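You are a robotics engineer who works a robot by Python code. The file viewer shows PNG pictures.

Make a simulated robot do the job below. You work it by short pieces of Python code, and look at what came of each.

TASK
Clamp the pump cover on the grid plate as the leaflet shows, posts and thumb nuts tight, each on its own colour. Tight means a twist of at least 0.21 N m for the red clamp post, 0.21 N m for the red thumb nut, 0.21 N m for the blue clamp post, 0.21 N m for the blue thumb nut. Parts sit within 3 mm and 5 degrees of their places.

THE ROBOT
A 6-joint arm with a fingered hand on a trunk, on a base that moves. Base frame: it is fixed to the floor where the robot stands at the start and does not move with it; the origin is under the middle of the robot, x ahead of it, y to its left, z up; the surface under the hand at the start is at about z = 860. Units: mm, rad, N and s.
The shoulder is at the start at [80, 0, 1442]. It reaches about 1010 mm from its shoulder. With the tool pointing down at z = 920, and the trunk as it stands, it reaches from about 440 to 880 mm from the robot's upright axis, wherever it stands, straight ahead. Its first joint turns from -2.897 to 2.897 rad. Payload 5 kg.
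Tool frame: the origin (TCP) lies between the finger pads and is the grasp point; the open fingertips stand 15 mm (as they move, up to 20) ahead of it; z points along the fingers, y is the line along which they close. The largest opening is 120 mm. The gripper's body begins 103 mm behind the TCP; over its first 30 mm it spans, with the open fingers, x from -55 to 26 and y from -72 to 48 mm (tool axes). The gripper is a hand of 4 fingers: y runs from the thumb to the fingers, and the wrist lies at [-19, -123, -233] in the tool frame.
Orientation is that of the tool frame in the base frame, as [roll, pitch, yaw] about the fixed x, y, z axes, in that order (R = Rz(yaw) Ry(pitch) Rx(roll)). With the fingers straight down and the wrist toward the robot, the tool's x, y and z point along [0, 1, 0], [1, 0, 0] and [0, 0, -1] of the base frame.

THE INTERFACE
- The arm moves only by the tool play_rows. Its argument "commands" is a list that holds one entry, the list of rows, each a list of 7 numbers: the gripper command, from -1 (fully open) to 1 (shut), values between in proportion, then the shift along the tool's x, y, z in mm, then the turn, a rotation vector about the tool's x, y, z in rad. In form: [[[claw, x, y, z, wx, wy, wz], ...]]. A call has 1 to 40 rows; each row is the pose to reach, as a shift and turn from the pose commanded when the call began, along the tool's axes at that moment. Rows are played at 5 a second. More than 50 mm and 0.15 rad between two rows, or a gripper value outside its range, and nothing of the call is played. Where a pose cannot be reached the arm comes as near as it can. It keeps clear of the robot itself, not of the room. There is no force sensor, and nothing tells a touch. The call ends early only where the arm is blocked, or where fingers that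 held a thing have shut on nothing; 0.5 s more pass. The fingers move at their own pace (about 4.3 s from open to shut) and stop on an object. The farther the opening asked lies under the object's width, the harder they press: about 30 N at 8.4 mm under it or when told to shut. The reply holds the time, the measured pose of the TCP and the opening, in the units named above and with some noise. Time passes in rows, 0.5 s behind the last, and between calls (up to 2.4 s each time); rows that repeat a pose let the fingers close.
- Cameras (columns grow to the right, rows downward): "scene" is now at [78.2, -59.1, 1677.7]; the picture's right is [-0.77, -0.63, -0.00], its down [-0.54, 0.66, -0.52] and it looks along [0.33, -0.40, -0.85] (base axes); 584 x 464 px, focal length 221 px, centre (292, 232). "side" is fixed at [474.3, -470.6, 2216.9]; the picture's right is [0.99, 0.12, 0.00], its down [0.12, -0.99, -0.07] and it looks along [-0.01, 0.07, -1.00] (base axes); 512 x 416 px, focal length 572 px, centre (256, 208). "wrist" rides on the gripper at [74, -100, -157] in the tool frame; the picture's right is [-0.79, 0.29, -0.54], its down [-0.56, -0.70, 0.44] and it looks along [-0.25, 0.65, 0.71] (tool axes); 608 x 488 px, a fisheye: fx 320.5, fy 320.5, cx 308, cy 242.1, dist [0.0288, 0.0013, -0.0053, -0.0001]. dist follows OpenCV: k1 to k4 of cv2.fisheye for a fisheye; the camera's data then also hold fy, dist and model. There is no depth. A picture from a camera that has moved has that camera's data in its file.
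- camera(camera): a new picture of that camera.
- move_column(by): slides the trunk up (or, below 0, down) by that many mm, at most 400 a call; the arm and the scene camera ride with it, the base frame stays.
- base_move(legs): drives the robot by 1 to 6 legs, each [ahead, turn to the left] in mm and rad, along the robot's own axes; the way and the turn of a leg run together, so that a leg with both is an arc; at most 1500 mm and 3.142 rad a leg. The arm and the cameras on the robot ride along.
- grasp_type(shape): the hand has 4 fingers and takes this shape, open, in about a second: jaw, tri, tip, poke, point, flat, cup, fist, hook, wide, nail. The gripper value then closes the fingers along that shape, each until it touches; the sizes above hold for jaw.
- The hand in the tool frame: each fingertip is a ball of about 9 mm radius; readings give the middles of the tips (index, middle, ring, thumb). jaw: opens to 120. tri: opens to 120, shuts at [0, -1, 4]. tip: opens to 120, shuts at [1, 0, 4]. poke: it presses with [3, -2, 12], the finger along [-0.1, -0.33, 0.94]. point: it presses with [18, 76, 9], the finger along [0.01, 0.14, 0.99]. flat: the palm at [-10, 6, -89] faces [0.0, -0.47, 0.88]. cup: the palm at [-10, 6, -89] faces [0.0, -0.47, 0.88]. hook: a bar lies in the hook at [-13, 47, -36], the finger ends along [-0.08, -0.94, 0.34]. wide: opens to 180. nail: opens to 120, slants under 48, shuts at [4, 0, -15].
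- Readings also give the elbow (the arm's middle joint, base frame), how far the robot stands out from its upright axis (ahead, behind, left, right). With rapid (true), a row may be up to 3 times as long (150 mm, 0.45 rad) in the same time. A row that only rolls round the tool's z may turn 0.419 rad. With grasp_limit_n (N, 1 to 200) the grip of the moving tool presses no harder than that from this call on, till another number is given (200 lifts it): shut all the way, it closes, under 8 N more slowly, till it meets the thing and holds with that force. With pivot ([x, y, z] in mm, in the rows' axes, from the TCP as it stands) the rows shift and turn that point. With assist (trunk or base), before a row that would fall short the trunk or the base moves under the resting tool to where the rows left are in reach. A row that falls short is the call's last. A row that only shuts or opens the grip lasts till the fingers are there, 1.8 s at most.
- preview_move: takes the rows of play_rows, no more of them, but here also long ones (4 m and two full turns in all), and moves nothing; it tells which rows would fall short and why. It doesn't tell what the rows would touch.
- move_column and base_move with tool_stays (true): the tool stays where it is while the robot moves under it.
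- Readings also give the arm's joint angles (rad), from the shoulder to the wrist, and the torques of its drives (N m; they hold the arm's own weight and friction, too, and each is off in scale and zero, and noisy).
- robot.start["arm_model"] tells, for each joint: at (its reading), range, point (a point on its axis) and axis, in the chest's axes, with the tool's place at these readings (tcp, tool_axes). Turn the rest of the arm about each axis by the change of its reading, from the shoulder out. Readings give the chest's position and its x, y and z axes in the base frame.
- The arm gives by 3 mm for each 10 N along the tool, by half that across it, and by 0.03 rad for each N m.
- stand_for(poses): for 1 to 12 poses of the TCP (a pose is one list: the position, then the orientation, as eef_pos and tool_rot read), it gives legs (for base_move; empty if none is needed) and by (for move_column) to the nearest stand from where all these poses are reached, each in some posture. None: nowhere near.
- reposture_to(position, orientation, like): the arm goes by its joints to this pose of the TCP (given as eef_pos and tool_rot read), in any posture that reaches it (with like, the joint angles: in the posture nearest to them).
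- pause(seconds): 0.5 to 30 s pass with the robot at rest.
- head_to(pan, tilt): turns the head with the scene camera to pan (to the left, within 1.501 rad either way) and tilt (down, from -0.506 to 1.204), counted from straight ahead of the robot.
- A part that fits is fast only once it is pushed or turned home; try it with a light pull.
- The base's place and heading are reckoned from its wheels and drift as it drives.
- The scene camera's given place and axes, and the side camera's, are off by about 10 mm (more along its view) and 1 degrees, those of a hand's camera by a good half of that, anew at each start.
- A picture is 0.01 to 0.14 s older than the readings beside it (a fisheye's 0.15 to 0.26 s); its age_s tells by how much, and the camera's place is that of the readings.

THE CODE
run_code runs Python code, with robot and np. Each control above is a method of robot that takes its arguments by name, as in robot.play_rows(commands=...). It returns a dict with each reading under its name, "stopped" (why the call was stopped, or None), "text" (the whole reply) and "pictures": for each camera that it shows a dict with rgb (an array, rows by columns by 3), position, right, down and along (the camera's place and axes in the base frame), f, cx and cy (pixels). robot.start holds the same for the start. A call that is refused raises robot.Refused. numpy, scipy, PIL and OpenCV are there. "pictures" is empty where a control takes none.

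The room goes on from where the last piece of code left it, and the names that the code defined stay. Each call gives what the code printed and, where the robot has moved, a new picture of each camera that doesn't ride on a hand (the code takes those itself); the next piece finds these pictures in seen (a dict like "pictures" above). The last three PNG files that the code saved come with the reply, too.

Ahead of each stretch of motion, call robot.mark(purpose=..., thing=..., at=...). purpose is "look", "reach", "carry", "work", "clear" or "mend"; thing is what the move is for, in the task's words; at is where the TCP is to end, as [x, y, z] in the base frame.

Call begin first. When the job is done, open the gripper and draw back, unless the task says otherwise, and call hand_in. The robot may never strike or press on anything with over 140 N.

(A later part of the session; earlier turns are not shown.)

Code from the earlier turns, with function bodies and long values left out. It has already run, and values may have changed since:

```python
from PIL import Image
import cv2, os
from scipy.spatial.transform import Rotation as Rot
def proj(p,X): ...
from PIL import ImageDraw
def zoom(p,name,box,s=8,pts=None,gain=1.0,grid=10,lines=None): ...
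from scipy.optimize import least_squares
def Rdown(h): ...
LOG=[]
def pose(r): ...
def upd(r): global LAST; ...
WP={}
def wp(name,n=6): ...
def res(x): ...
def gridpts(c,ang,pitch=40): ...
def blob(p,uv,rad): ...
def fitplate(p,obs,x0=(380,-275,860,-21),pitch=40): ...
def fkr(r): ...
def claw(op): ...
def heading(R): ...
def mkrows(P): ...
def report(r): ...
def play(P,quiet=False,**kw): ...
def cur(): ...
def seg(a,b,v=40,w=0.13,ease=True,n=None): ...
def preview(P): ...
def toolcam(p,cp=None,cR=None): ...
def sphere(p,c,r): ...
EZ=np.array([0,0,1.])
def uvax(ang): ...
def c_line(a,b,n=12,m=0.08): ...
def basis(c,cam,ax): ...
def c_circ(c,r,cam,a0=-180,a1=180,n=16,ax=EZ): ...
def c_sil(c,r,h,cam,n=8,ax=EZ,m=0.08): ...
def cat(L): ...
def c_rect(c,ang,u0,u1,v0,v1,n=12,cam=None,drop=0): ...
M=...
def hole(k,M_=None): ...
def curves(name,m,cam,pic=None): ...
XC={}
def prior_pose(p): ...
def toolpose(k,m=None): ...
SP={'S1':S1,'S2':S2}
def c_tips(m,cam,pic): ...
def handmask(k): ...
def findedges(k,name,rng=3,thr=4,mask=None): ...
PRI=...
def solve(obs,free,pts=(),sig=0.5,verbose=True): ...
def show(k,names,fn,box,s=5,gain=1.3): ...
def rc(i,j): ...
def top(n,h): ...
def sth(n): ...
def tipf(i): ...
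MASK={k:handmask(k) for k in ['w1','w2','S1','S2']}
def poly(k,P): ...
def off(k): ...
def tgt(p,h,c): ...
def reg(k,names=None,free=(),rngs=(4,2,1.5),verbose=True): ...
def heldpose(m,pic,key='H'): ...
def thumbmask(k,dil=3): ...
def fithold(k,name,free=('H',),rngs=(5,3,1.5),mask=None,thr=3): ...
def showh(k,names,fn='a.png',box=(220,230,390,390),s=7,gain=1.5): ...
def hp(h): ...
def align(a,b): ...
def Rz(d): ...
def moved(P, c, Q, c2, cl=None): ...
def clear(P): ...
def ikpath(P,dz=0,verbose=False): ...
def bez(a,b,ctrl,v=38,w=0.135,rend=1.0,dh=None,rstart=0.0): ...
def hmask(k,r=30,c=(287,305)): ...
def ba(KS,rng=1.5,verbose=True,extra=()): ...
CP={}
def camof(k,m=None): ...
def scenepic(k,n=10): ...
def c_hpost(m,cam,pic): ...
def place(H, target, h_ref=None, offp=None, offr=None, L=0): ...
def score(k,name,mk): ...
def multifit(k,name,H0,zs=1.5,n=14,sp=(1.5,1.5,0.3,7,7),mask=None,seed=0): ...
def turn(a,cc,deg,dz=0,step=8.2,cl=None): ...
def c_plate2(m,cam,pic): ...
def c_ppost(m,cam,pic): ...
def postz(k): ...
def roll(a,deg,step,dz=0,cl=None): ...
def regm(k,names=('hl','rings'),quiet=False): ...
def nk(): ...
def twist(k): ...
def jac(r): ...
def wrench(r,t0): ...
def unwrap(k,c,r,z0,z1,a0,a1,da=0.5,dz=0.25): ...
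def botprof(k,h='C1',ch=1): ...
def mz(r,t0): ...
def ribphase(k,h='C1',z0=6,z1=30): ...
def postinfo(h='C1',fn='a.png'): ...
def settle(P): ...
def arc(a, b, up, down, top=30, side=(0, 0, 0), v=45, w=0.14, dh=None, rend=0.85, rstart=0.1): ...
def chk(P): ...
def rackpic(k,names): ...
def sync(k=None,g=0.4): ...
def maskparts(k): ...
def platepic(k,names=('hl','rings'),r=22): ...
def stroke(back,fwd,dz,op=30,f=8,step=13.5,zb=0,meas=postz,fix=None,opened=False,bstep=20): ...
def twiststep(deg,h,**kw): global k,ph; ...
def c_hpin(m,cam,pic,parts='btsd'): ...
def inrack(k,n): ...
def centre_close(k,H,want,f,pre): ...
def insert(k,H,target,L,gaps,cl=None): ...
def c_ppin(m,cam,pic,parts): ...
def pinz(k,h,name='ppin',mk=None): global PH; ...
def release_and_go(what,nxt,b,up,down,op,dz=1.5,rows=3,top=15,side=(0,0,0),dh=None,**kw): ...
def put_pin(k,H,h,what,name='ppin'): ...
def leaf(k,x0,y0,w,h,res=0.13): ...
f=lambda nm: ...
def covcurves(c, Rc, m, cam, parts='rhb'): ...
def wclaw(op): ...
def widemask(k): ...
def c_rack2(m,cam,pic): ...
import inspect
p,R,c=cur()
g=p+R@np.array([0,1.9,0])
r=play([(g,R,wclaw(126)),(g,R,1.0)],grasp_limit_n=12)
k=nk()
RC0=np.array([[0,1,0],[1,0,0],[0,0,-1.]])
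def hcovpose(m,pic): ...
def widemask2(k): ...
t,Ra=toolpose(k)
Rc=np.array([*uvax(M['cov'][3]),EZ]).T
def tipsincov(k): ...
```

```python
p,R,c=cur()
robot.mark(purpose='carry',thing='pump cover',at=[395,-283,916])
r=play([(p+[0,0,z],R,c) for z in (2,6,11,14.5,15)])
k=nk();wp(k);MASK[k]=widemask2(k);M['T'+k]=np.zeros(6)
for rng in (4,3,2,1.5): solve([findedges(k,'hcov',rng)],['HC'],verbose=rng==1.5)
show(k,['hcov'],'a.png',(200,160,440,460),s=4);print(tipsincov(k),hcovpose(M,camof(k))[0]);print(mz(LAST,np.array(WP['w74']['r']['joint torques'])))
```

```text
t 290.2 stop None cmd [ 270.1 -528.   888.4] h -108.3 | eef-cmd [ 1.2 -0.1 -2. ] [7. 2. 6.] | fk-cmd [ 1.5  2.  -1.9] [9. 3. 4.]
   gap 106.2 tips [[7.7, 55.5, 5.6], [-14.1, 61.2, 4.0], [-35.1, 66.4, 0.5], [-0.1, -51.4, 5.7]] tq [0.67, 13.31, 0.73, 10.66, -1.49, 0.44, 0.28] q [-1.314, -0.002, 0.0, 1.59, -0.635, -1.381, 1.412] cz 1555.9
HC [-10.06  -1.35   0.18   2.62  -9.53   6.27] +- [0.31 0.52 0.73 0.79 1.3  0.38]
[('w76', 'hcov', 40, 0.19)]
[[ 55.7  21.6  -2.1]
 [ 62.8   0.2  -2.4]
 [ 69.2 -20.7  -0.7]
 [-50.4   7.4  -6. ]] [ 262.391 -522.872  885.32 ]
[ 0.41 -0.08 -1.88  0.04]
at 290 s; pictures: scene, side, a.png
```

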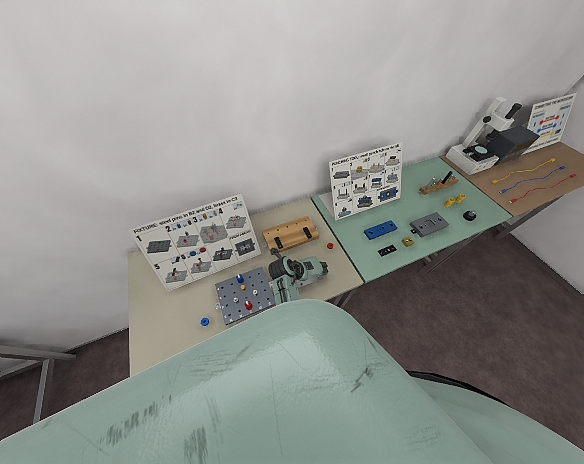

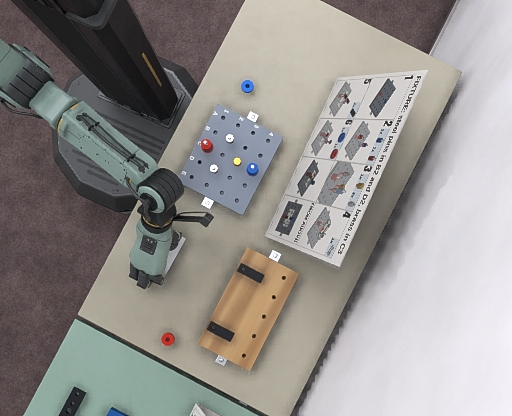

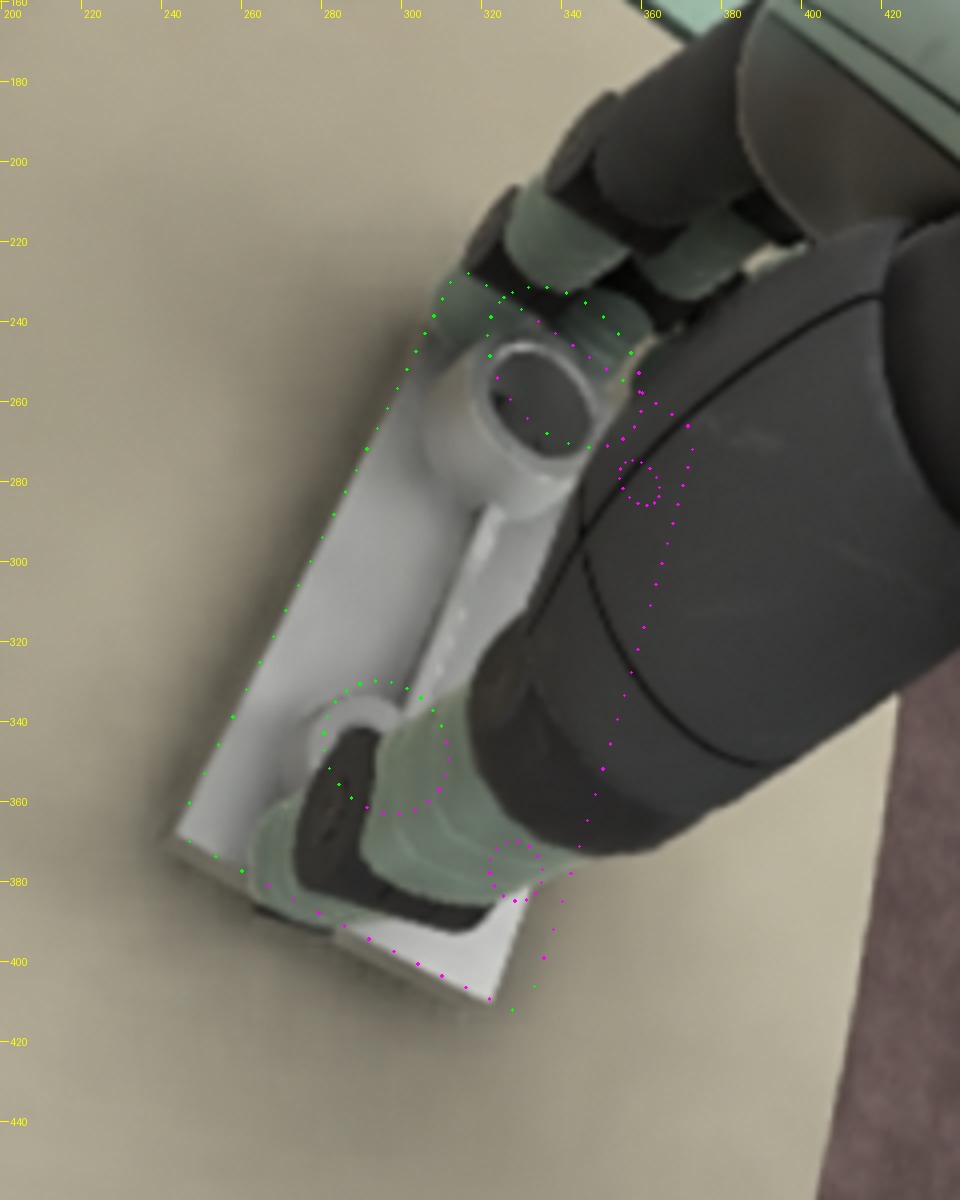

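```python
print(LAST['text'][:400])
k=nk();wp(k);M['T'+k]=np.zeros(6)
im=np.zeros((488,608),np.uint8)
cv2.fillPoly(im,[np.array([(260,370),(274,357),(281,343),(290,338),(300,339),(316,329),(330,307),(343,282),(360,245),(385,230),(440,205),(607,270),(607,380),(400,352),(365,375),(333,383),(316,395),(284,395),(262,390)],np.int32)],255);cv2.circle(im,(334,260),14,255,-1)
MASK[k]=im
M['HC']=np.array([-11,0,15,1.9,-7.6,5.]);PRI['HC']=(M['HC'].copy(),np.array([15,15,15,20,20,20.]))
for rng in (6,4,3,2,1.5): solve([findedges(k,'hcov',rng)],['HC'],verbose=rng==1.5)
show(k,['hcov'],'a.png',(200,160,440,460),s=4);print(tipsincov(k),hcovpose(M,camof(k)))
r=robot.camera(camera='wrist');print(r['text'][:600])
```

```text
t: 290.2
eef_pos: [271.3, -528.1, 886.4]
tool_rot: [3.125, -0.074, -0.312]
finger_gap: 106.2
shape: wide
fingertips: [[7.7, 55.5, 5.6], [-14.1, 61.2, 4.0], [-35.1, 66.4, 0.5], [-0.1, -51.4, 5.7]]
joint angles: [-1.314, -0.002, 0.0, 1.59, -0.635, -1.381, 1.412]
joint torques: [0.67, 13.31, 0.73, 10.66, -1.49, 0.44, 0.28]
elbow: [-13.7, -218.8, 1147.2]
joints allow a turn about the tool's z of: [1.7
HC [-15.4    3.03  17.97   5.57  -7.4    7.35] +- [0.19 0.26 0.38 0.58 0.76 0.27]
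[('w77', 'hcov', 60, 0.2)]
[[ 49.9  25.8  17. ]
 [ 57.1   4.4  17.4]
 [ 63.7 -16.4  19.7]
 [-56.   10.4  10.1]] (array([ 257.14 , -526.063,  867.247]), array([[-0.376,  0.926, -0.015],
       [-0.926, -0.377, -0.04 ],
       [-0.043, -0.001,  0.999]]))
taken
at 290 s; pictures: a.png
```

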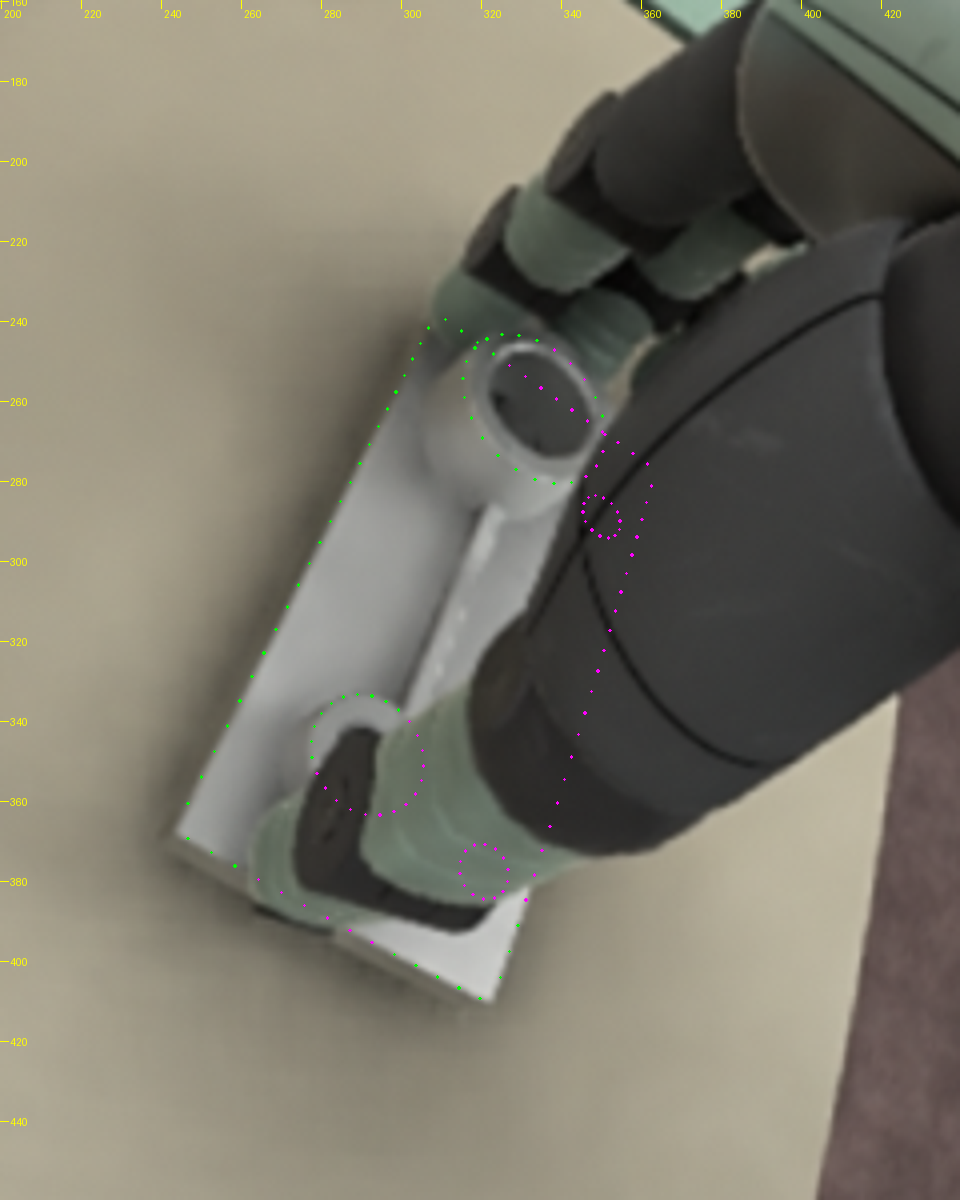

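```python
print(list(SP.keys()),list(CP.keys()))
old=M['cov_old']
for kk in WP:
    q=camof(kk);c=old[:3] if int(kk[1:])<=70 else M['cov'][:3]
    uv=proj(q,c[None])[0];d=c-q['position']
    if 0<uv[0]<608 and 0<uv[1]<488 and d@q['along']>0: print(kk,uv.round(),round(np.linalg.norm(d)),'elev',round(np.degrees(np.arcsin(-d[2]/np.linalg.norm(d)))),'az',round(np.degrees(np.arctan2(d[1],d[0]))),'masked' if kk in MASK and MASK[kk][int(uv[1]),int(uv[0])] else '',end=' | ')
```

```text
['S1', 'S2', 'S3'] ['c1', 'c8']
w15 [405. 176.] 518 elev 21 az -116 masked | w16 [404. 176.] 518 elev 22 az -116 masked | w19 [417. 177.] 511 elev 23 az -120 masked | w20 [412. 169.] 509 elev 23 az -121 masked | w21 [417. 176.] 511 elev 23 az -120 masked | w22 [411. 168.] 509 elev 23 az -121 masked | w23 [411. 168.] 509 elev 23 az -121 masked | w24 [386. 139.] 503 elev 23 az -124  | w25 [380. 133.] 501 elev 23 az -124  | w26 [385. 138.] 502 elev 23 az -124  | w27 [384. 136.] 503 elev 23 az -124  | w28 [381. 133.] 502 elev 23 az -124  | w31 [501. 474.] 459 elev 25 az -100  | w32 [500. 472.] 460 elev 26 az -100  | w33 [505. 429.] 475 elev 25 az -102  | w34 [505. 394.] 485 elev 24 az -104 masked | w35 [499. 361.] 491 elev 24 az -106 masked | w36 [495. 330.] 498 elev 23 az -108 masked | w41 [355. 104.] 525 elev 22 az -144  | w42 [359. 104.] 525 elev 22 az -144  | w43 [356. 103.] 524 elev 22 az -144  | w44 [356. 101.] 523 elev 22 az -144  | w45 [513. 373.] 519 elev 22 az -125 masked | w46 [487. 274.] 538 elev 21 az -131 masked | w47 [363. 107.] 526 elev 22 az -144  | w50 [517. 401.] 513 elev 22 az -123 masked | w51 [511. 366.] 522 elev 22 az -125 masked | w52 [500. 313.] 534 elev 21 az -128 masked | w53 [486. 276.] 539 elev 21 az -131 masked | w54 [486. 273.] 541 elev 21 az -131 masked | w57 [490. 295.]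 553 elev 22 az -116 masked | w58 [496. 295.] 549 elev 20 az -115 masked | w59 [500. 293.] 546 elev 20 az -115 masked | w67 [413. 180.] 532 elev 22 az -132 masked | w68 [424. 170.] 524 elev 22 az -133 masked | w69 [428. 167.] 521 elev 21 az -133 masked | w70 [284. 323.] 254 elev 57 az -146  | w71 [161. 364.] 221 elev 80 az -131  | w72 [290. 321.] 239 elev 56 az -145  | w73 [322. 306.] 212 elev 52 az -141  | w74 [322. 306.] 212 elev 52 az -141  | w75 [320. 310.] 213 elev 52 az -141  | w76 [310. 317.] 222 elev 54 az -141  | w77 [310. 317.] 222 elev 54 az -141  |
at 290 s; pictures: none, as the robot has not moved
```

```python
XC['covo']=lambda m,cam,pic:covcurves(m['cov_old'][:3],np.array([*uvax(m['cov_old'][3]),EZ]).T,m,cam)
ims=[]
for kk in ['w25','w28','w43','w32']:
    q=camof(kk);u,v=proj(q,old[None,:3])[0];box=(int(u)-40,min(int(v)-35,418),int(u)+40,min(int(v)-35,418)+70);show(kk,['covo'],'t.png',box,s=7);ims.append(Image.open('t.png').copy())
W,Hh=ims[0].size;o=Image.new('RGB',(2*W,2*Hh))
for i,x in enumerate(ims): o.paste(x,(i%2*W,i//2*Hh))
o.save('a.png')
show('w71',['cov2'],'b.png',(80,260,260,470),s=5);show('w72',['cov2'],'c.png',(200,230,380,430),s=5)
```

```text
at 290 s; pictures: a.png, b.png, c.png
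```

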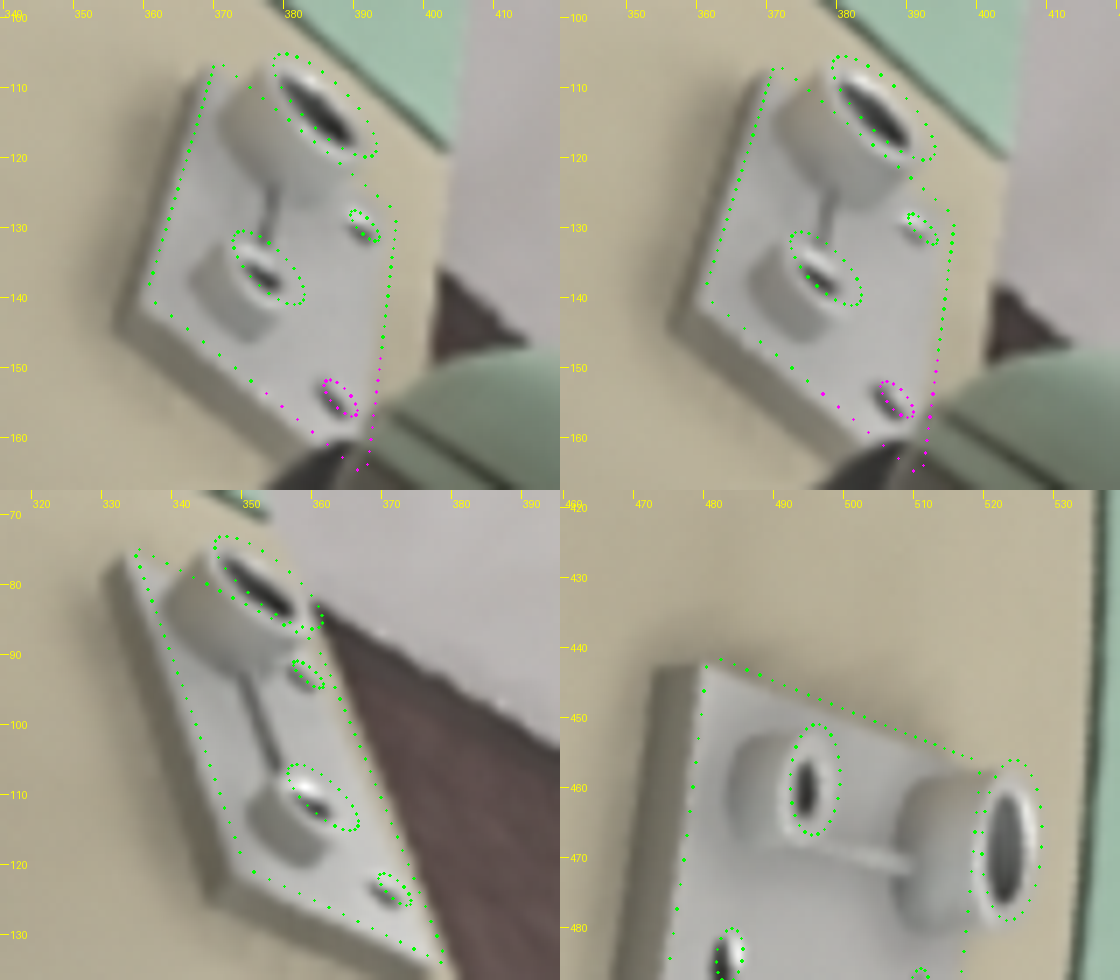

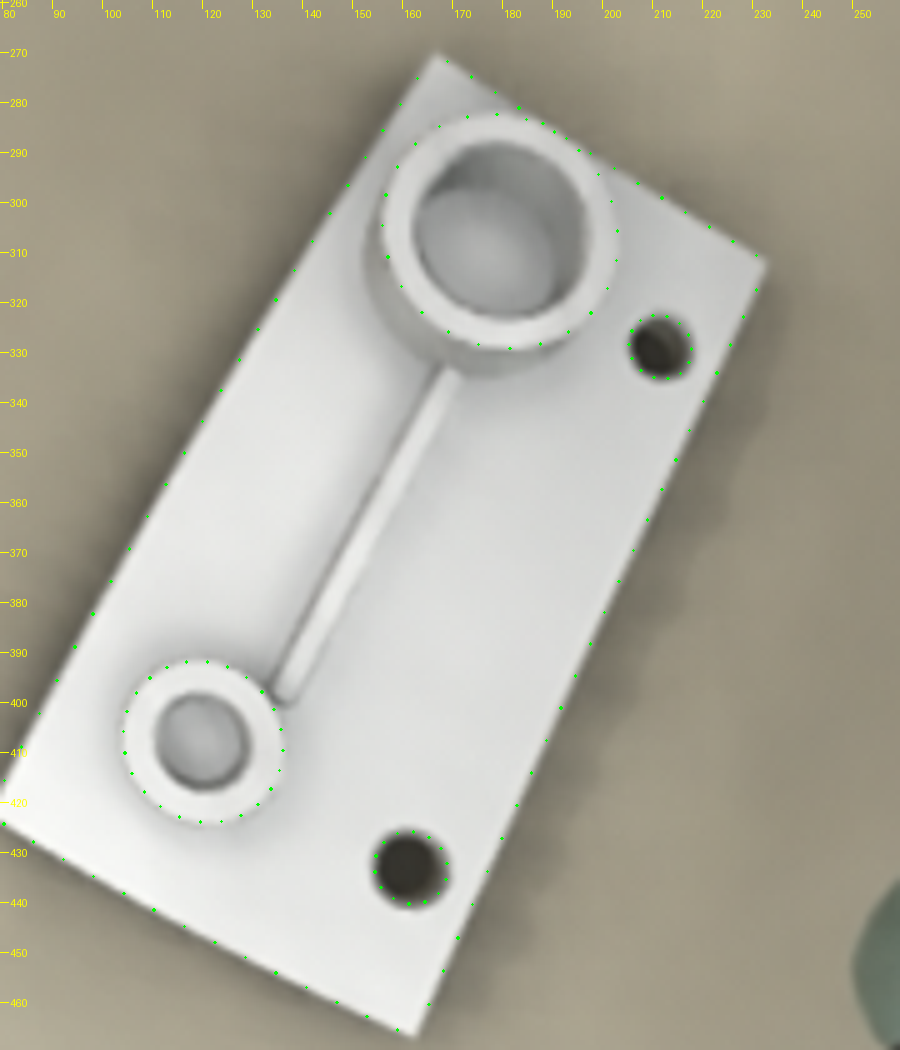

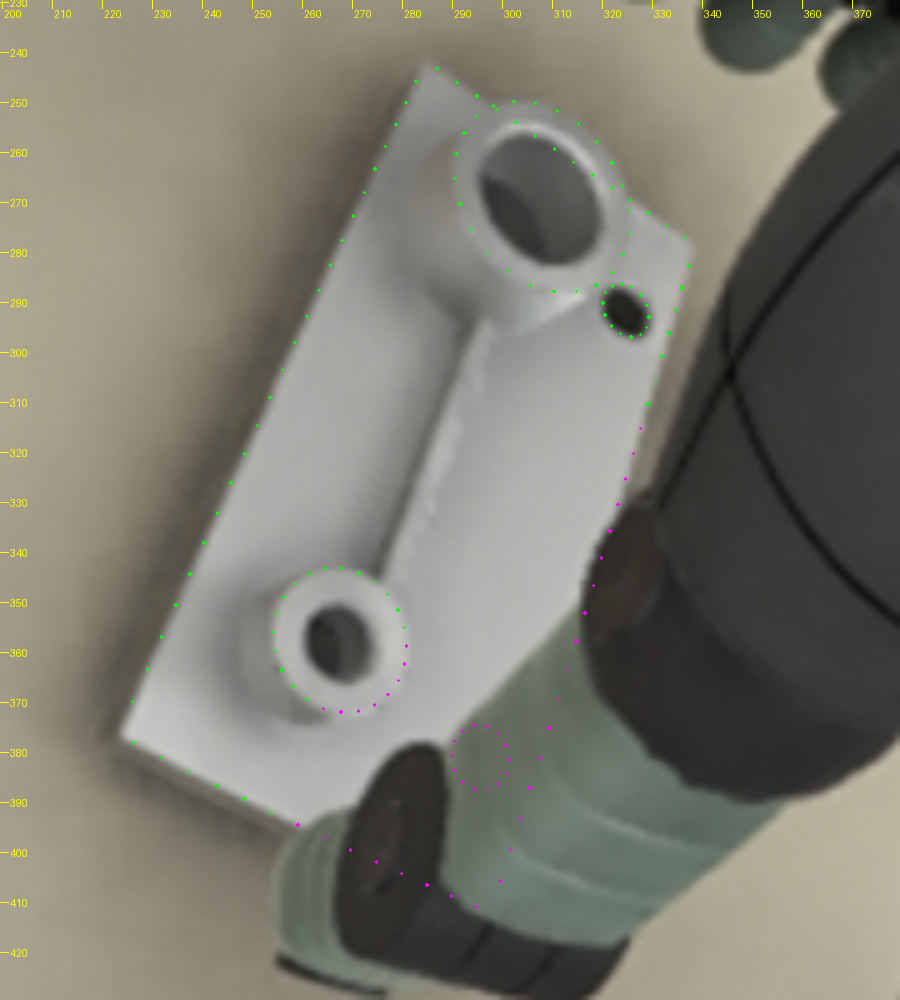

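```python
def covside(c,Rc,m,cam):
    u,v,w=Rc.T;a,b,rh,d=m['covd'];th=m['cth2'][0];L=[]
    P=[c+u*i*a+v*j*b for i,j in [(-1,-1),(1,-1),(1,1),(-1,1)]];Nn=[-v,u,v,-u]
    for i in (2,3):
        L.append(c_line(P[i],P[(i+1)%4],20,0.05));L.append(c_line(P[i]-th*w,P[(i+1)%4]-th*w,20,0.05))
    return cat(L)
XC['covs']=lambda m,cam,pic:covside(m['cov_old'][:3],np.array([*uvax(m['cov_old'][3]),EZ]).T,m,cam)
PRI['cov_old']=(np.array([175.47,-568.35,870,-18.65]),np.array([1.5,1.5,5,1.]))
ims=[]
for kk in ['w25','w28','w43','w44','w32']:
    M['cov_old']=PRI['cov_old'][0].copy();M['cth2']=np.array([9.])
    for rng in (1.5,1.5,1): solve([findedges(kk,'covs',rng)],['cov_old','cth2'],verbose=rng==1)
    q=camof(kk);u,v=proj(q,old[None,:3])[0];box=(int(u)-40,min(int(v)-35,418),int(u)+40,min(int(v)-35,418)+70);show(kk,['covs'],'t.png',box,s=7);ims.append(Image.open('t.png').copy())
o=Image.new('RGB',(2*W,2*Hh))
for i,x in enumerate(ims[1:]): o.paste(x,(i%2*W,i//2*Hh))
o.save('t.png')
```

```text
cov_old [ 175.9  -568.6   869.63  -18.61] +- [0.8  1.26 0.79 0.24]
cth2 [9.25] +- [0.34]
[('w25', 'covs', 56, 0.08)]
cov_old [ 175.95 -568.61  869.27  -18.62] +- [0.8  1.26 0.78 0.24]
cth2 [9.28] +- [0.34]
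[('w28', 'covs', 56, 0.08)]
cov_old [ 176.   -569.07  869.23  -18.39] +- [1.23 0.86 0.71 0.31]
cth2 [9.37] +- [0.22]
[('w43', 'covs', 80, 0.1)]
cov_old [ 175.9  -568.94  869.62  -18.6 ] +- [1.23 0.86 0.71 0.32]
cth2 [9.24] +- [0.22]
[('w44', 'covs', 80, 0.13)]
cov_old [ 173.99 -568.26  870.58  -18.81] +- [0.2  1.48 0.83 0.26]
cth2 [9.48] +- [0.23]
[('w32', 'covs', 59, 0.09)]
at 290 s; pictures: t.png
```

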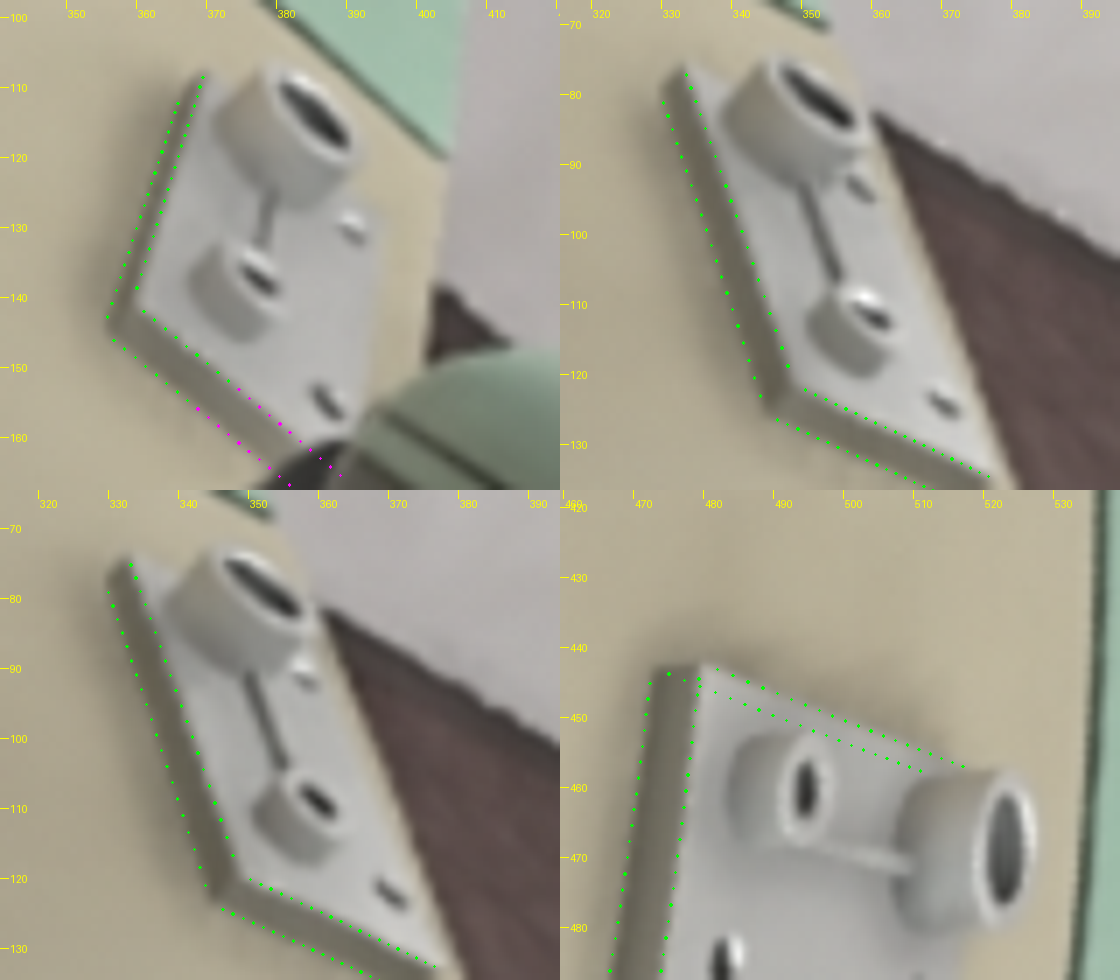

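```python
M['bore']=np.array([11.5,5.7]);M['rib']=np.array([-31,1.,22,5.5,4.,1.6])
def covcurves(c,Rc,m,cam,parts='rhbi'):
    u,v,w=Rc.T;a,b,rh,d=m['covd'];L=[]
    if 'r' in parts:
        P=[c+u*i*a+v*j*b for i,j in [(-1,-1),(1,-1),(1,1),(-1,1)]]
        for i in range(4): L.append(c_line(P[i],P[(i+1)%4],36 if i%2==0 else 20,0.02))
    if 'h' in parts: L+=[c_circ(c+s*40*u-d*v,rh,cam,n=14,ax=w) for s in(1,-1)]
    for (bu,bv,br,bh),ri in zip(m['boss'].reshape(2,4),m['bore']):
        if 'b' in parts: L.append(c_circ(c+bu*u+bv*v+bh*w,br,cam,n=20,ax=w))
        if 'i' in parts: L.append(c_circ(c+bu*u+bv*v+bh*w,ri,cam,n=24,ax=w))
    return cat(L)
for nm in ('cov75','cov77'): XC[nm]=(lambda nm:lambda m,cam,pic:covcurves(m[nm][:3],np.array([*uvax(m[nm][3]),EZ]).T,m,cam))(nm)
M['cov75']=np.array([261.6,-525.4,869.5,-18.5]);M['cov77']=np.array([258,-525,869.5,-22.])
for nm in ('cov','cov75','cov77'): PRI[nm]=(np.r_[M[nm][:2],869.5,M[nm][3]],np.array([10,10,0.3,5]))
def unm(k,c,r): 
    im=MASK[k].copy();cv2.circle(im,c,r,0,-1);MASK[k]=im
unm('w75',(336,251),17);unm('w77',(333,259),16);unm('w74',(336,248),19);unm('w74',(298,346),13)
free=['cov','cov75','cov77','covd','boss','bore','Tw71','Tw72','Tw74','Tw75','Tw77']
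for rng in (3,2,1.5): solve([findedges(a,b,rng) for a,b in [('w71','cov2'),('w72','cov2'),('w74','cov2'),('w75','cov75'),('w77','cov77')]],free,verbose=rng==1.5)
for a,b in [('w74','cov'),('w75','cov75'),('w77','cov77')]:
    t,Ra=toolpose(a);print(a,((t+WP[a]['tips']@Ra.T-M[b][:3])@np.array([*uvax(M[b][3]),EZ]).T).round(1).tolist(),off(a)[0])
show('w77',['cov77'],'a.png',(220,200,400,430),s=5)
```

```text
cov [ 263.5  -521.7   869.52  -18.35] +- [0.49 0.5  0.27 0.38]
cov75 [ 261.63 -525.01  869.58  -18.37] +- [0.82 0.83 0.28 0.85]
cov77 [ 257.51 -526.25  869.5   -21.67] +- [0.82 0.84 0.28 0.85]
covd [60.06 29.    4.66 20.03] +- [0.09 0.05 0.08 0.05]
boss [ 36.09   8.23  15.49  18.45 -37.82   9.96   9.53   9.8 ] +- [0.19 0.09 0.06 0.25 0.11 0.09 0.06 0.24]
bore [11.85  4.89] +- [0.05 0.05]
Tw71 [ 0.07 -0.44  0.28  0.32 -0.17 -3.52] +- [0.52 0.6  0.38 2.18 2.32 6.61]
Tw72 [-0.84  0.11 -0.3  -0.88  0.58 -5.39] +- [0.49 0.5  0.39 2.15 2.18 6.7 ]
Tw74 [ 0.77  0.32 -0.1   1.22 -0.83 -5.19] +- [0.49 0.51 0.39 2.24 2.34 6.72]
Tw75 [-0.   -0.   -0.58  0.37  0.06 -0.06] +- [ 0.8   0.8   0.41  2.13  2.33 14.78]
Tw77 [ 0.    0.01 -0.    0.3   0.62 -0.21] +- [ 0.8   0.8   0.41  2.13  2.35 14.78]
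[('w71', 'cov2', 226, 0.12), ('w72', 'cov2', 160, 0.16), ('w74', 'cov2', 114, 0.16), ('w75', 'cov75', 119, 0.17), ('w77', 'cov77', 103, 0.17)]
w74 [[72.6, 18.3, 2.9], [73.8, -3.4, 1.0], [73.5, -25.2, 3.5], [-76.2, 9.3, 2.0]] [ 2.331  2.522 -1.817]
w75 [[67.3, 19.3, 2.1], [68.3, -3.3, 0.5], [67.3, -25.0, 2.5], [-68.0, 9.8, 0.5]] [ 1.88   1.591 -0.293]
w77 [[50.7, 25.0, 12.6], [57.8, 3.5, 12.7], [64.3, -17.3, 14.7], [-55.5, 10.4, 10.3]] [ 1.376  0.796 -2.139]
at 290 s; pictures: a.png
```

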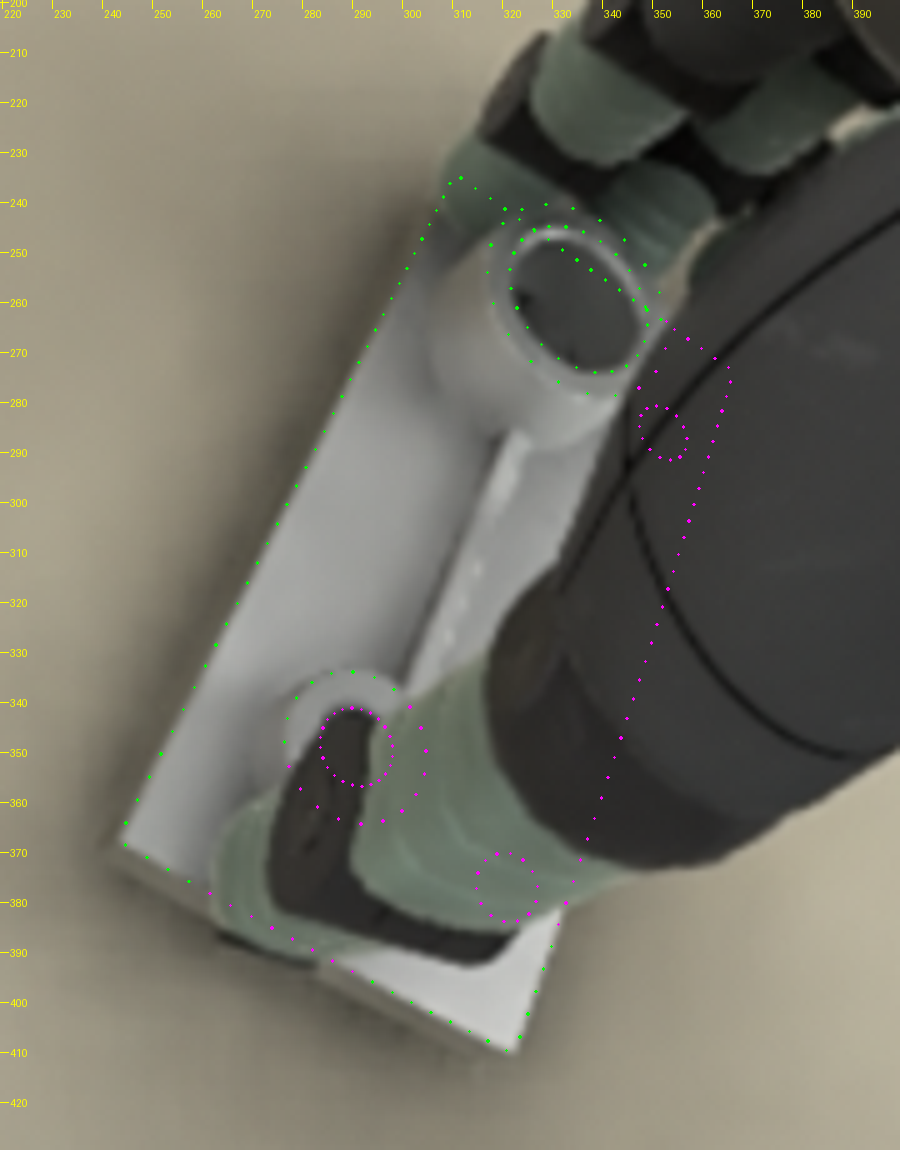

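```python
def toolproj(k,X):
    q=camof(k);t,R=q['T'];return proj(q,t+np.atleast_2d(X)@R.T)
def toolhit(k,uv,x):
    s=least_squares(lambda a:toolproj(k,[x,a[0],a[1]])[0]-uv,[-60,-20]);return s.x.round(1)
ims=[]
for kk in ['w74','w75','w77','w43']:
    tp=WP[kk]['tips'][3];u,v=toolproj(kk,tp)[0];box=(int(u)-25,int(v)-55,int(u)+65,int(v)+30);im=zoom(camof(kk),None,box,6,gain=1.9,grid=10);d=ImageDraw.Draw(im)
    q=camof(kk);t,R=q['T'];c=t+R@tp;ax=(c-q['position']);ax/=np.linalg.norm(ax)
    for a,b in np.vstack([proj(q,c_circ(c,8.9,q['position']+[30,0,0],n=24,ax=ax)[0]),[u,v]]):
        x,y=(a-box[0]+.5)*6,(b-box[1]+.5)*6;d.ellipse([x-1.5,y-1.5,x+1.5,y+1.5],fill=(255,0,0))
    ims.append(im);print(kk,tp,LOG and WP[kk]['r']['finger_gap'])
W,Hh=ims[0].size;o=Image.new('RGB',(2*W,2*Hh))
for i,x in enumerate(ims): o.paste(x,(i%2*W,i//2*Hh))
o.save('t.png')
```

```text
w74 [ -0.2 -75.1  -1.3] 132.1
w75 [ -0.2 -66.1   1.7] 114.6
w77 [ -0.1 -51.4   5.7] 106.2
w43 [  0.3 -19.9   3.1] 17.2
at 290 s; pictures: t.png
```

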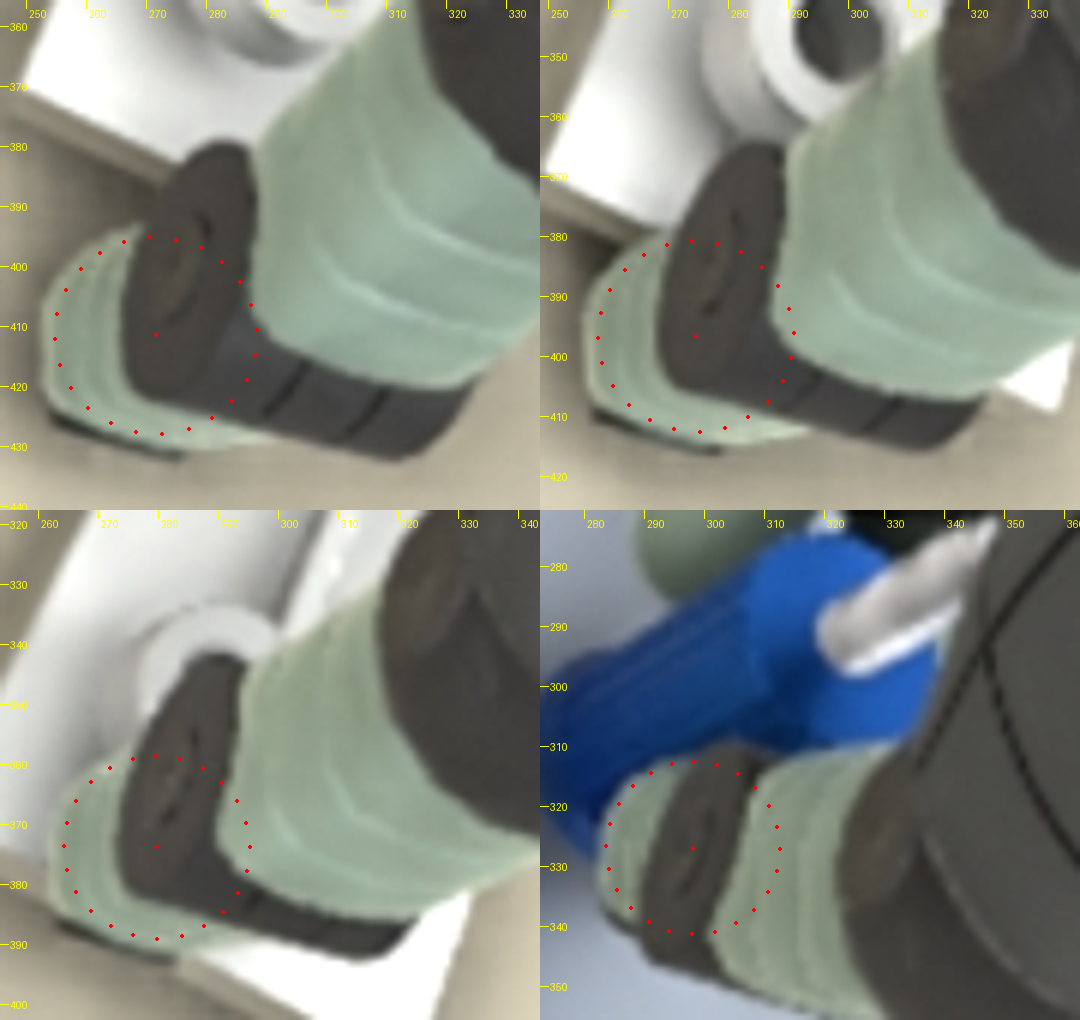

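```python
for kk,uv,uv2 in [('w74',(275.5,399.5),(324,348)),('w75',(277.5,384),(325,340)),('w77',(283,361.5),(325,332)),('w43',(297.5,326),(329,324))]:
    print(kk,WP[kk]['tips'][3],[(x,toolhit(kk,uv,x).tolist(),toolhit(kk,uv2,x).tolist()) for x in (6,8,10,12)])
```

```text
w74 [ -0.2 -75.1  -1.3] [(6, [-71.3, -14.4], [-47.9, -44.6]), (8, [-72.3, -18.7], [-49.6, -48.0]), (10, [-73.4, -23.1], [-51.4, -51.5]), (12, [-74.4, -27.4], [-53.1, -55.0])]
w75 [ -0.2 -66.1   1.7] [(6, [-62.3, -10.2], [-43.4, -43.4]), (8, [-63.6, -14.6], [-45.3, -46.8]), (10, [-64.9, -19.1], [-47.1, -50.3]), (12, [-66.2, -23.6], [-49.0, -53.8])]
w77 [ -0.1 -51.4   5.7] [(6, [-48.4, -6.7], [-38.5, -41.2]), (8, [-50.1, -11.3], [-40.5, -44.7]), (10, [-51.8, -15.9], [-42.5, -48.3]), (12, [-53.6, -20.4], [-44.6, -51.8])]
w43 [  0.3 -19.9   3.1] [(6, [-25.8, -8.6], [-34.4, -42.6]), (8, [-28.2, -13.1], [-36.6, -46.1]), (10, [-30.6, -17.6], [-38.7, -49.6]), (12, [-33.0, -22.2], [-40.9, -53.1])]
at 290 s; pictures: none, as the robot has not moved
```

```python
MB=MASK['w77'].copy()
t,Ra=toolpose('w77');Rc=np.array([*uvax(M['cov77'][3]),EZ]).T
M['HC']=np.r_[Ra.T@(M['cov77'][:3]-t),Rot.from_matrix(Ra.T@Rc@RC0.T).as_rotvec()*100];print(M['HC']);HC77=M['HC'].copy()
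PRI['HC']=(M['HC'].copy(),np.array([10,10,10,10,10,10.]))
p,R,c=cur()
robot.mark(purpose='carry',thing='pump cover',at=[398,-283,928])
r=play([(p+[0,0,z],R,c) for z in (1.5,4,6.5,8.6,9)])
def covfit(k,rs=(5,3,2,1.5),box=(220,200,400,430)):
    for rng in rs: solve([findedges(k,'hcov',rng,mask=MB)],['HC'],verbose=rng==1.5)
    show(k,['hcov'],'a.png',box,s=4);print(tipsincov(k).tolist(),hcovpose(M,camof(k)))
k=nk();wp(k);MASK[k]=MB;M['T'+k]=np.zeros(6);covfit(k);print(mz(LAST,np.array(WP['w77']['r']['joint torques'])))
```

```text
[-14.809   3.139  15.765   1.283  -7.397   6.386]
t 291.7 stop None cmd [ 270.1 -528.   897.4] h -108.3 | eef-cmd [ 1.3  1.  -1.9] [5. 1. 7.] | fk-cmd [ 2.7  1.9 -0.6] [6. 1. 4.]
   gap 94.6 tips [[7.3, 53.4, 5.5], [-15.8, 60.1, 4.1], [-35.1, 66.4, 0.5], [-0.5, -53.3, 3.9]] tq [1.16, 13.89, 0.44, 10.74, -1.52, 0.46, 0.15] q [-1.316, -0.003, 0.0, 1.62, -0.634, -1.403, 1.398] cz 1555.9
HC [-14.16   2.39  15.85   1.8    5.86   6.22] +- [0.16 0.21 0.32 0.48 0.6  0.22]
[('w78', 'hcov', 90, 0.13)]
[[49.4, 25.2, 9.9], [57.5, 2.7, 12.8], [64.9, -16.0, 17.6], [-56.7, 10.8, 10.2]] (array([ 258.86 , -525.22 ,  879.358]), array([[-0.365,  0.922, -0.127],
       [-0.931, -0.363,  0.042],
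       [-0.007,  0.134,  0.991]]))
[-0.14  0.74 -0.07 -0.17]
at 292 s; pictures: scene, side, a.png
```

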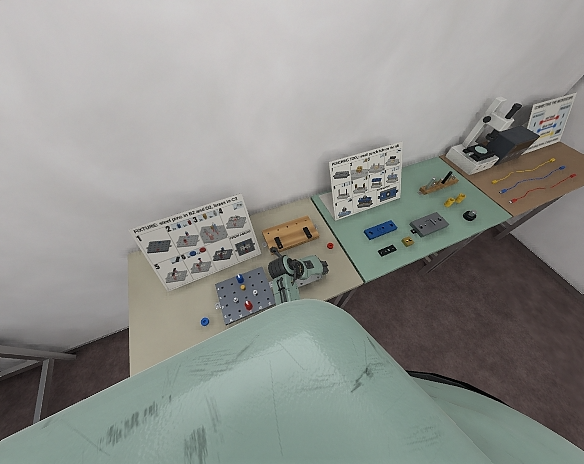

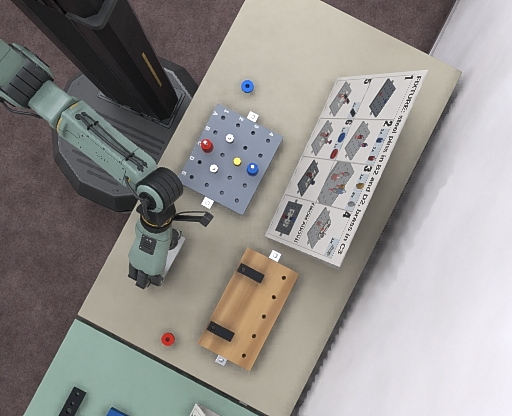

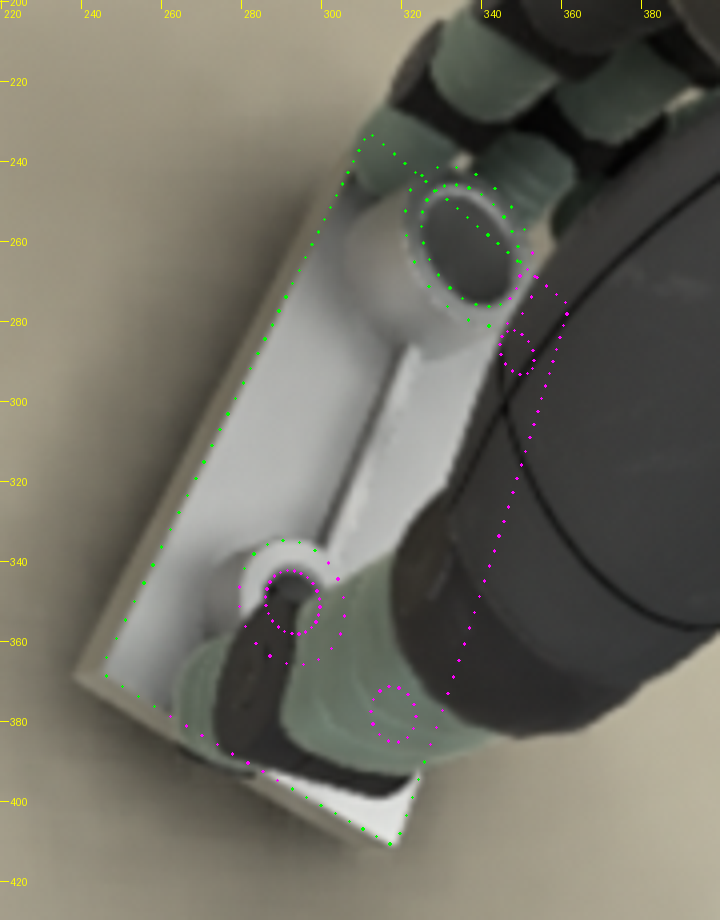

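```python
pu,pv=uvax(M['plate'][3]);RP=np.array([pu,pv,EZ]).T;PC=M['plate'][:3].copy()
print(((np.array([hole(x) for x in ('B2','D2','C3','C1','C4')])-PC)@RP).round(1))
def covplace(u,v,zb,offp=np.array([1.5,1.2,-1.5]),offr=np.array([.005,.001,.004]),cl=1.0):
    h=M['HC'];Ra=RP@(Rot.from_rotvec(h[3:]/100).as_matrix()@RC0).T;c=PC+u*pu+v*pv;c[2]=zb+9.4
    return (c-Ra@h[:3]-offp,Rot.from_rotvec(-offr).as_matrix()@Ra,cl)
def smooth(pts,a,b,vmax,rend=0.6,acc=3.5):
    from scipy.interpolate import PchipInterpolator
    X=np.array([a[0]]+list(pts)+[b[0]]);L=np.r_[0,np.cumsum(np.linalg.norm(np.diff(X,axis=0),axis=1))];f=PchipInterpolator(L,X)
    rv=Rot.from_matrix(b[1]@a[1].T).as_rotvec()
    for n in range(3,100):
        wv=np.minimum(1,np.minimum((np.arange(n)+.6)/acc,(n-np.arange(n)-.5)/acc));E=np.cumsum(wv)/wv.sum()
        if L[-1]*wv.max()/wv.sum()<=vmax: break
    out=[]
    for i,e in enumerate(E):
        sr=np.clip((i+1)/n/rend,0,1);er=0.6*sr+0.4*(3*sr*sr-2*sr**3);out.append((f(e*L[-1]),Rot.from_rotvec(rv*er).as_matrix()@a[1],b[2]))
    return settle(out)
b=covplace(0,0,921.5)
P=smooth([covplace(262,-31,890)[0],covplace(215,-17,915)[0],covplace(140,-2,925)[0],covplace(60,0,925)[0]],cur(),b,26)
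print(len(P),b[0],heading(b[1]));chk(P);print(clear(P));print(preview(P));print(preview([covplace(0,0,900)]))
```

```text
[[-40.  -20.    0. ]
 [ 40.  -20.    0. ]
 [  0.   20.    0. ]
 [  0.  -60.1   0. ]
 [ -0.   60.1   0. ]]
16 [ 398.39  -284.404  947.347] -106.7703255978211
16 rows; leaflet 142.9 ik 0.06
[[272, -527, 901, -108], [276, -523, 911, -108], [285, -513, 923, -108], [299, -494, 936, -108], [313, -474, 942, -107], [326, -453, 947, -107], [340, -432, 950, -107], [351, -409, 951, -107], [361, -386, 951, -107], [370, -362, 951, -107], [379, -339, 951, -107], [387, -315, 950, -107], [394, -298, 949, -107], [397, -288, 948, -107], [398, -285, 947, -107], [398, -284, 947, -107]]
142.9
every row is in reach
fingertips at the last pose, as now bent (base frame): [[391.0, -337.0, 942.0], [368.0, -337.0, 945.0], [347.0, -337.0, 949.0], [414.0, -233.0, 942.0]]
{'stopped': None, 'text': 'every row is in reach\nfingertips at the last pose, as now bent (base frame): [[391.0, -337.0, 942.0], [368.0, -337.0, 945.0], [347.0, -337.0, 949.0], [414.0, -233.0, 942.0]]', 'every row is in reach': '', 'fingertips at the last pose, as now bent (base frame)': [[391.0, -337.0, 942.0], [368.0, -337.0, 945.0], [347.0, -337.0, 949.0], [414.0, -233.0, 942.0]], 'pictures': {}}
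every row is in reach
fingertips at the last pose, as now bent (base frame): [[391.0, -337.0, 921.0], [367.0, -336.0, 923.0], [347.0, -337.0, 928.0], [414.0, -232.0, 920.0]]
{'stopped': None, 'text': 'every row is in reach\nfingertips at the last pose, as now bent (base frame): [[391.0, -337.0, 921.0], [367.0, -336.0, 923.0], [347.0, -337.0, 928.0], [414.0, -232.0, 920.0]]', 'every row is in reach': '', 'fingertips at the last pose, as now bent (base frame)': [[391.0, -337.0, 921.0], [367.0, -336.0, 923.0], [347.0, -337.0, 928.0], [414.0, -232.0, 920.0]], 'pictures': {}}
at 292 s; pictures: scene, side
```

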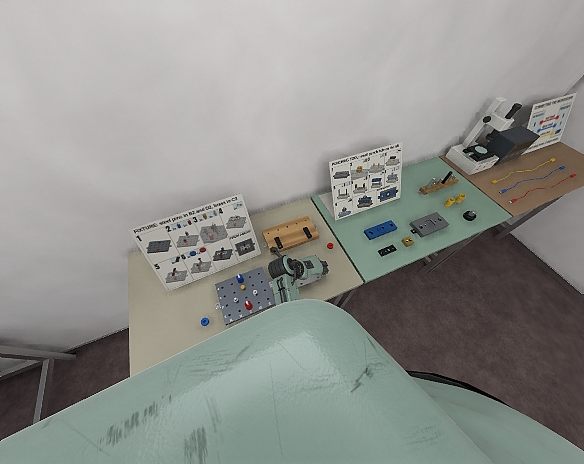

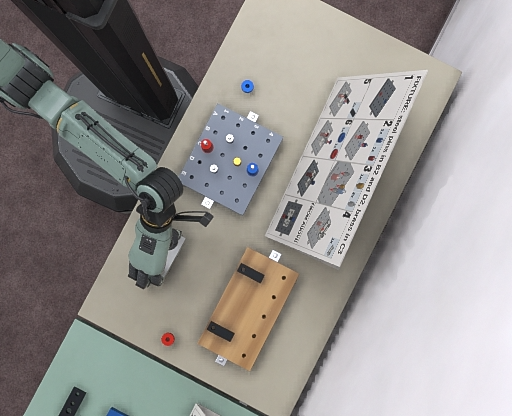

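```python
H78=M['HC'].copy();k=nk();wp(k);MASK[k]=MB;M['T'+k]=np.zeros(6);covfit(k,(2,1.5))
assert np.abs(M['HC']-H78).max()<1.0
b=covplace(0,0,921.5)
P=smooth([covplace(262,-31,890)[0],covplace(215,-17,917)[0],covplace(140,-2,929)[0],covplace(50,0,928)[0]],cur(),b,28,rend=0.5)
r=play(P)
k=nk();wp(k);MASK[k]=MB;M['T'+k]=np.zeros(6);covfit(k)
show(k,['hl','rings','hcov'],'b.png',(100,150,500,488),s=3)
```

```text
HC [-14.13   2.34  15.81   2.02   5.92   6.28] +- [0.17 0.21 0.33 0.52 0.62 0.23]
[('w79', 'hcov', 90, 0.14)]
[[49.4, 25.2, 9.9], [57.5, 2.7, 12.8], [64.9, -15.9, 17.7], [-56.6, 10.8, 10.1]] (array([ 258.899, -525.182,  879.4  ]), array([[-0.366,  0.922, -0.128],
       [-0.931, -0.364,  0.04 ],
       [-0.009,  0.134,  0.991]]))
t 295.0 stop None cmd [ 398.4 -284.4  947.3] h -106.7 | eef-cmd [-2.   0.7 -1.3] [ 2. -0.  2.] | fk-cmd [-0.6  1.1 -1.3] [2. 3. 2.]
   gap 93.1 tips [[8.5, 54.2, 5.4], [-15.8, 60.1, 4.1], [-35.1, 66.4, 0.5], [-0.3, -52.7, 3.8]] tq [1.66, 18.07, 0.97, 9.94, -1.43, -0.52, 0.23] q [-1.944, 0.239, 0.0, 1.468, -0.648, -1.95, 1.745] cz 1555.9
HC [-13.49   1.93  15.39   2.98   8.14   6.47] +- [0.17 0.22 0.32 0.52 0.66 0.25]
[('w80', 'hcov', 95, 0.24)]
[[50.4, 26.1, 9.6], [57.8, 2.4, 13.0], [65.2, -16.1, 18.4], [-55.7, 10.5, 9.0]] (array([ 382.923, -281.96 ,  931.517]), array([[-0.348,  0.937, -0.025],
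       [-0.938, -0.348,  0.001],
       [-0.008,  0.024,  1.   ]]))
at 295 s; pictures: scene, side, a.png, b.png
```

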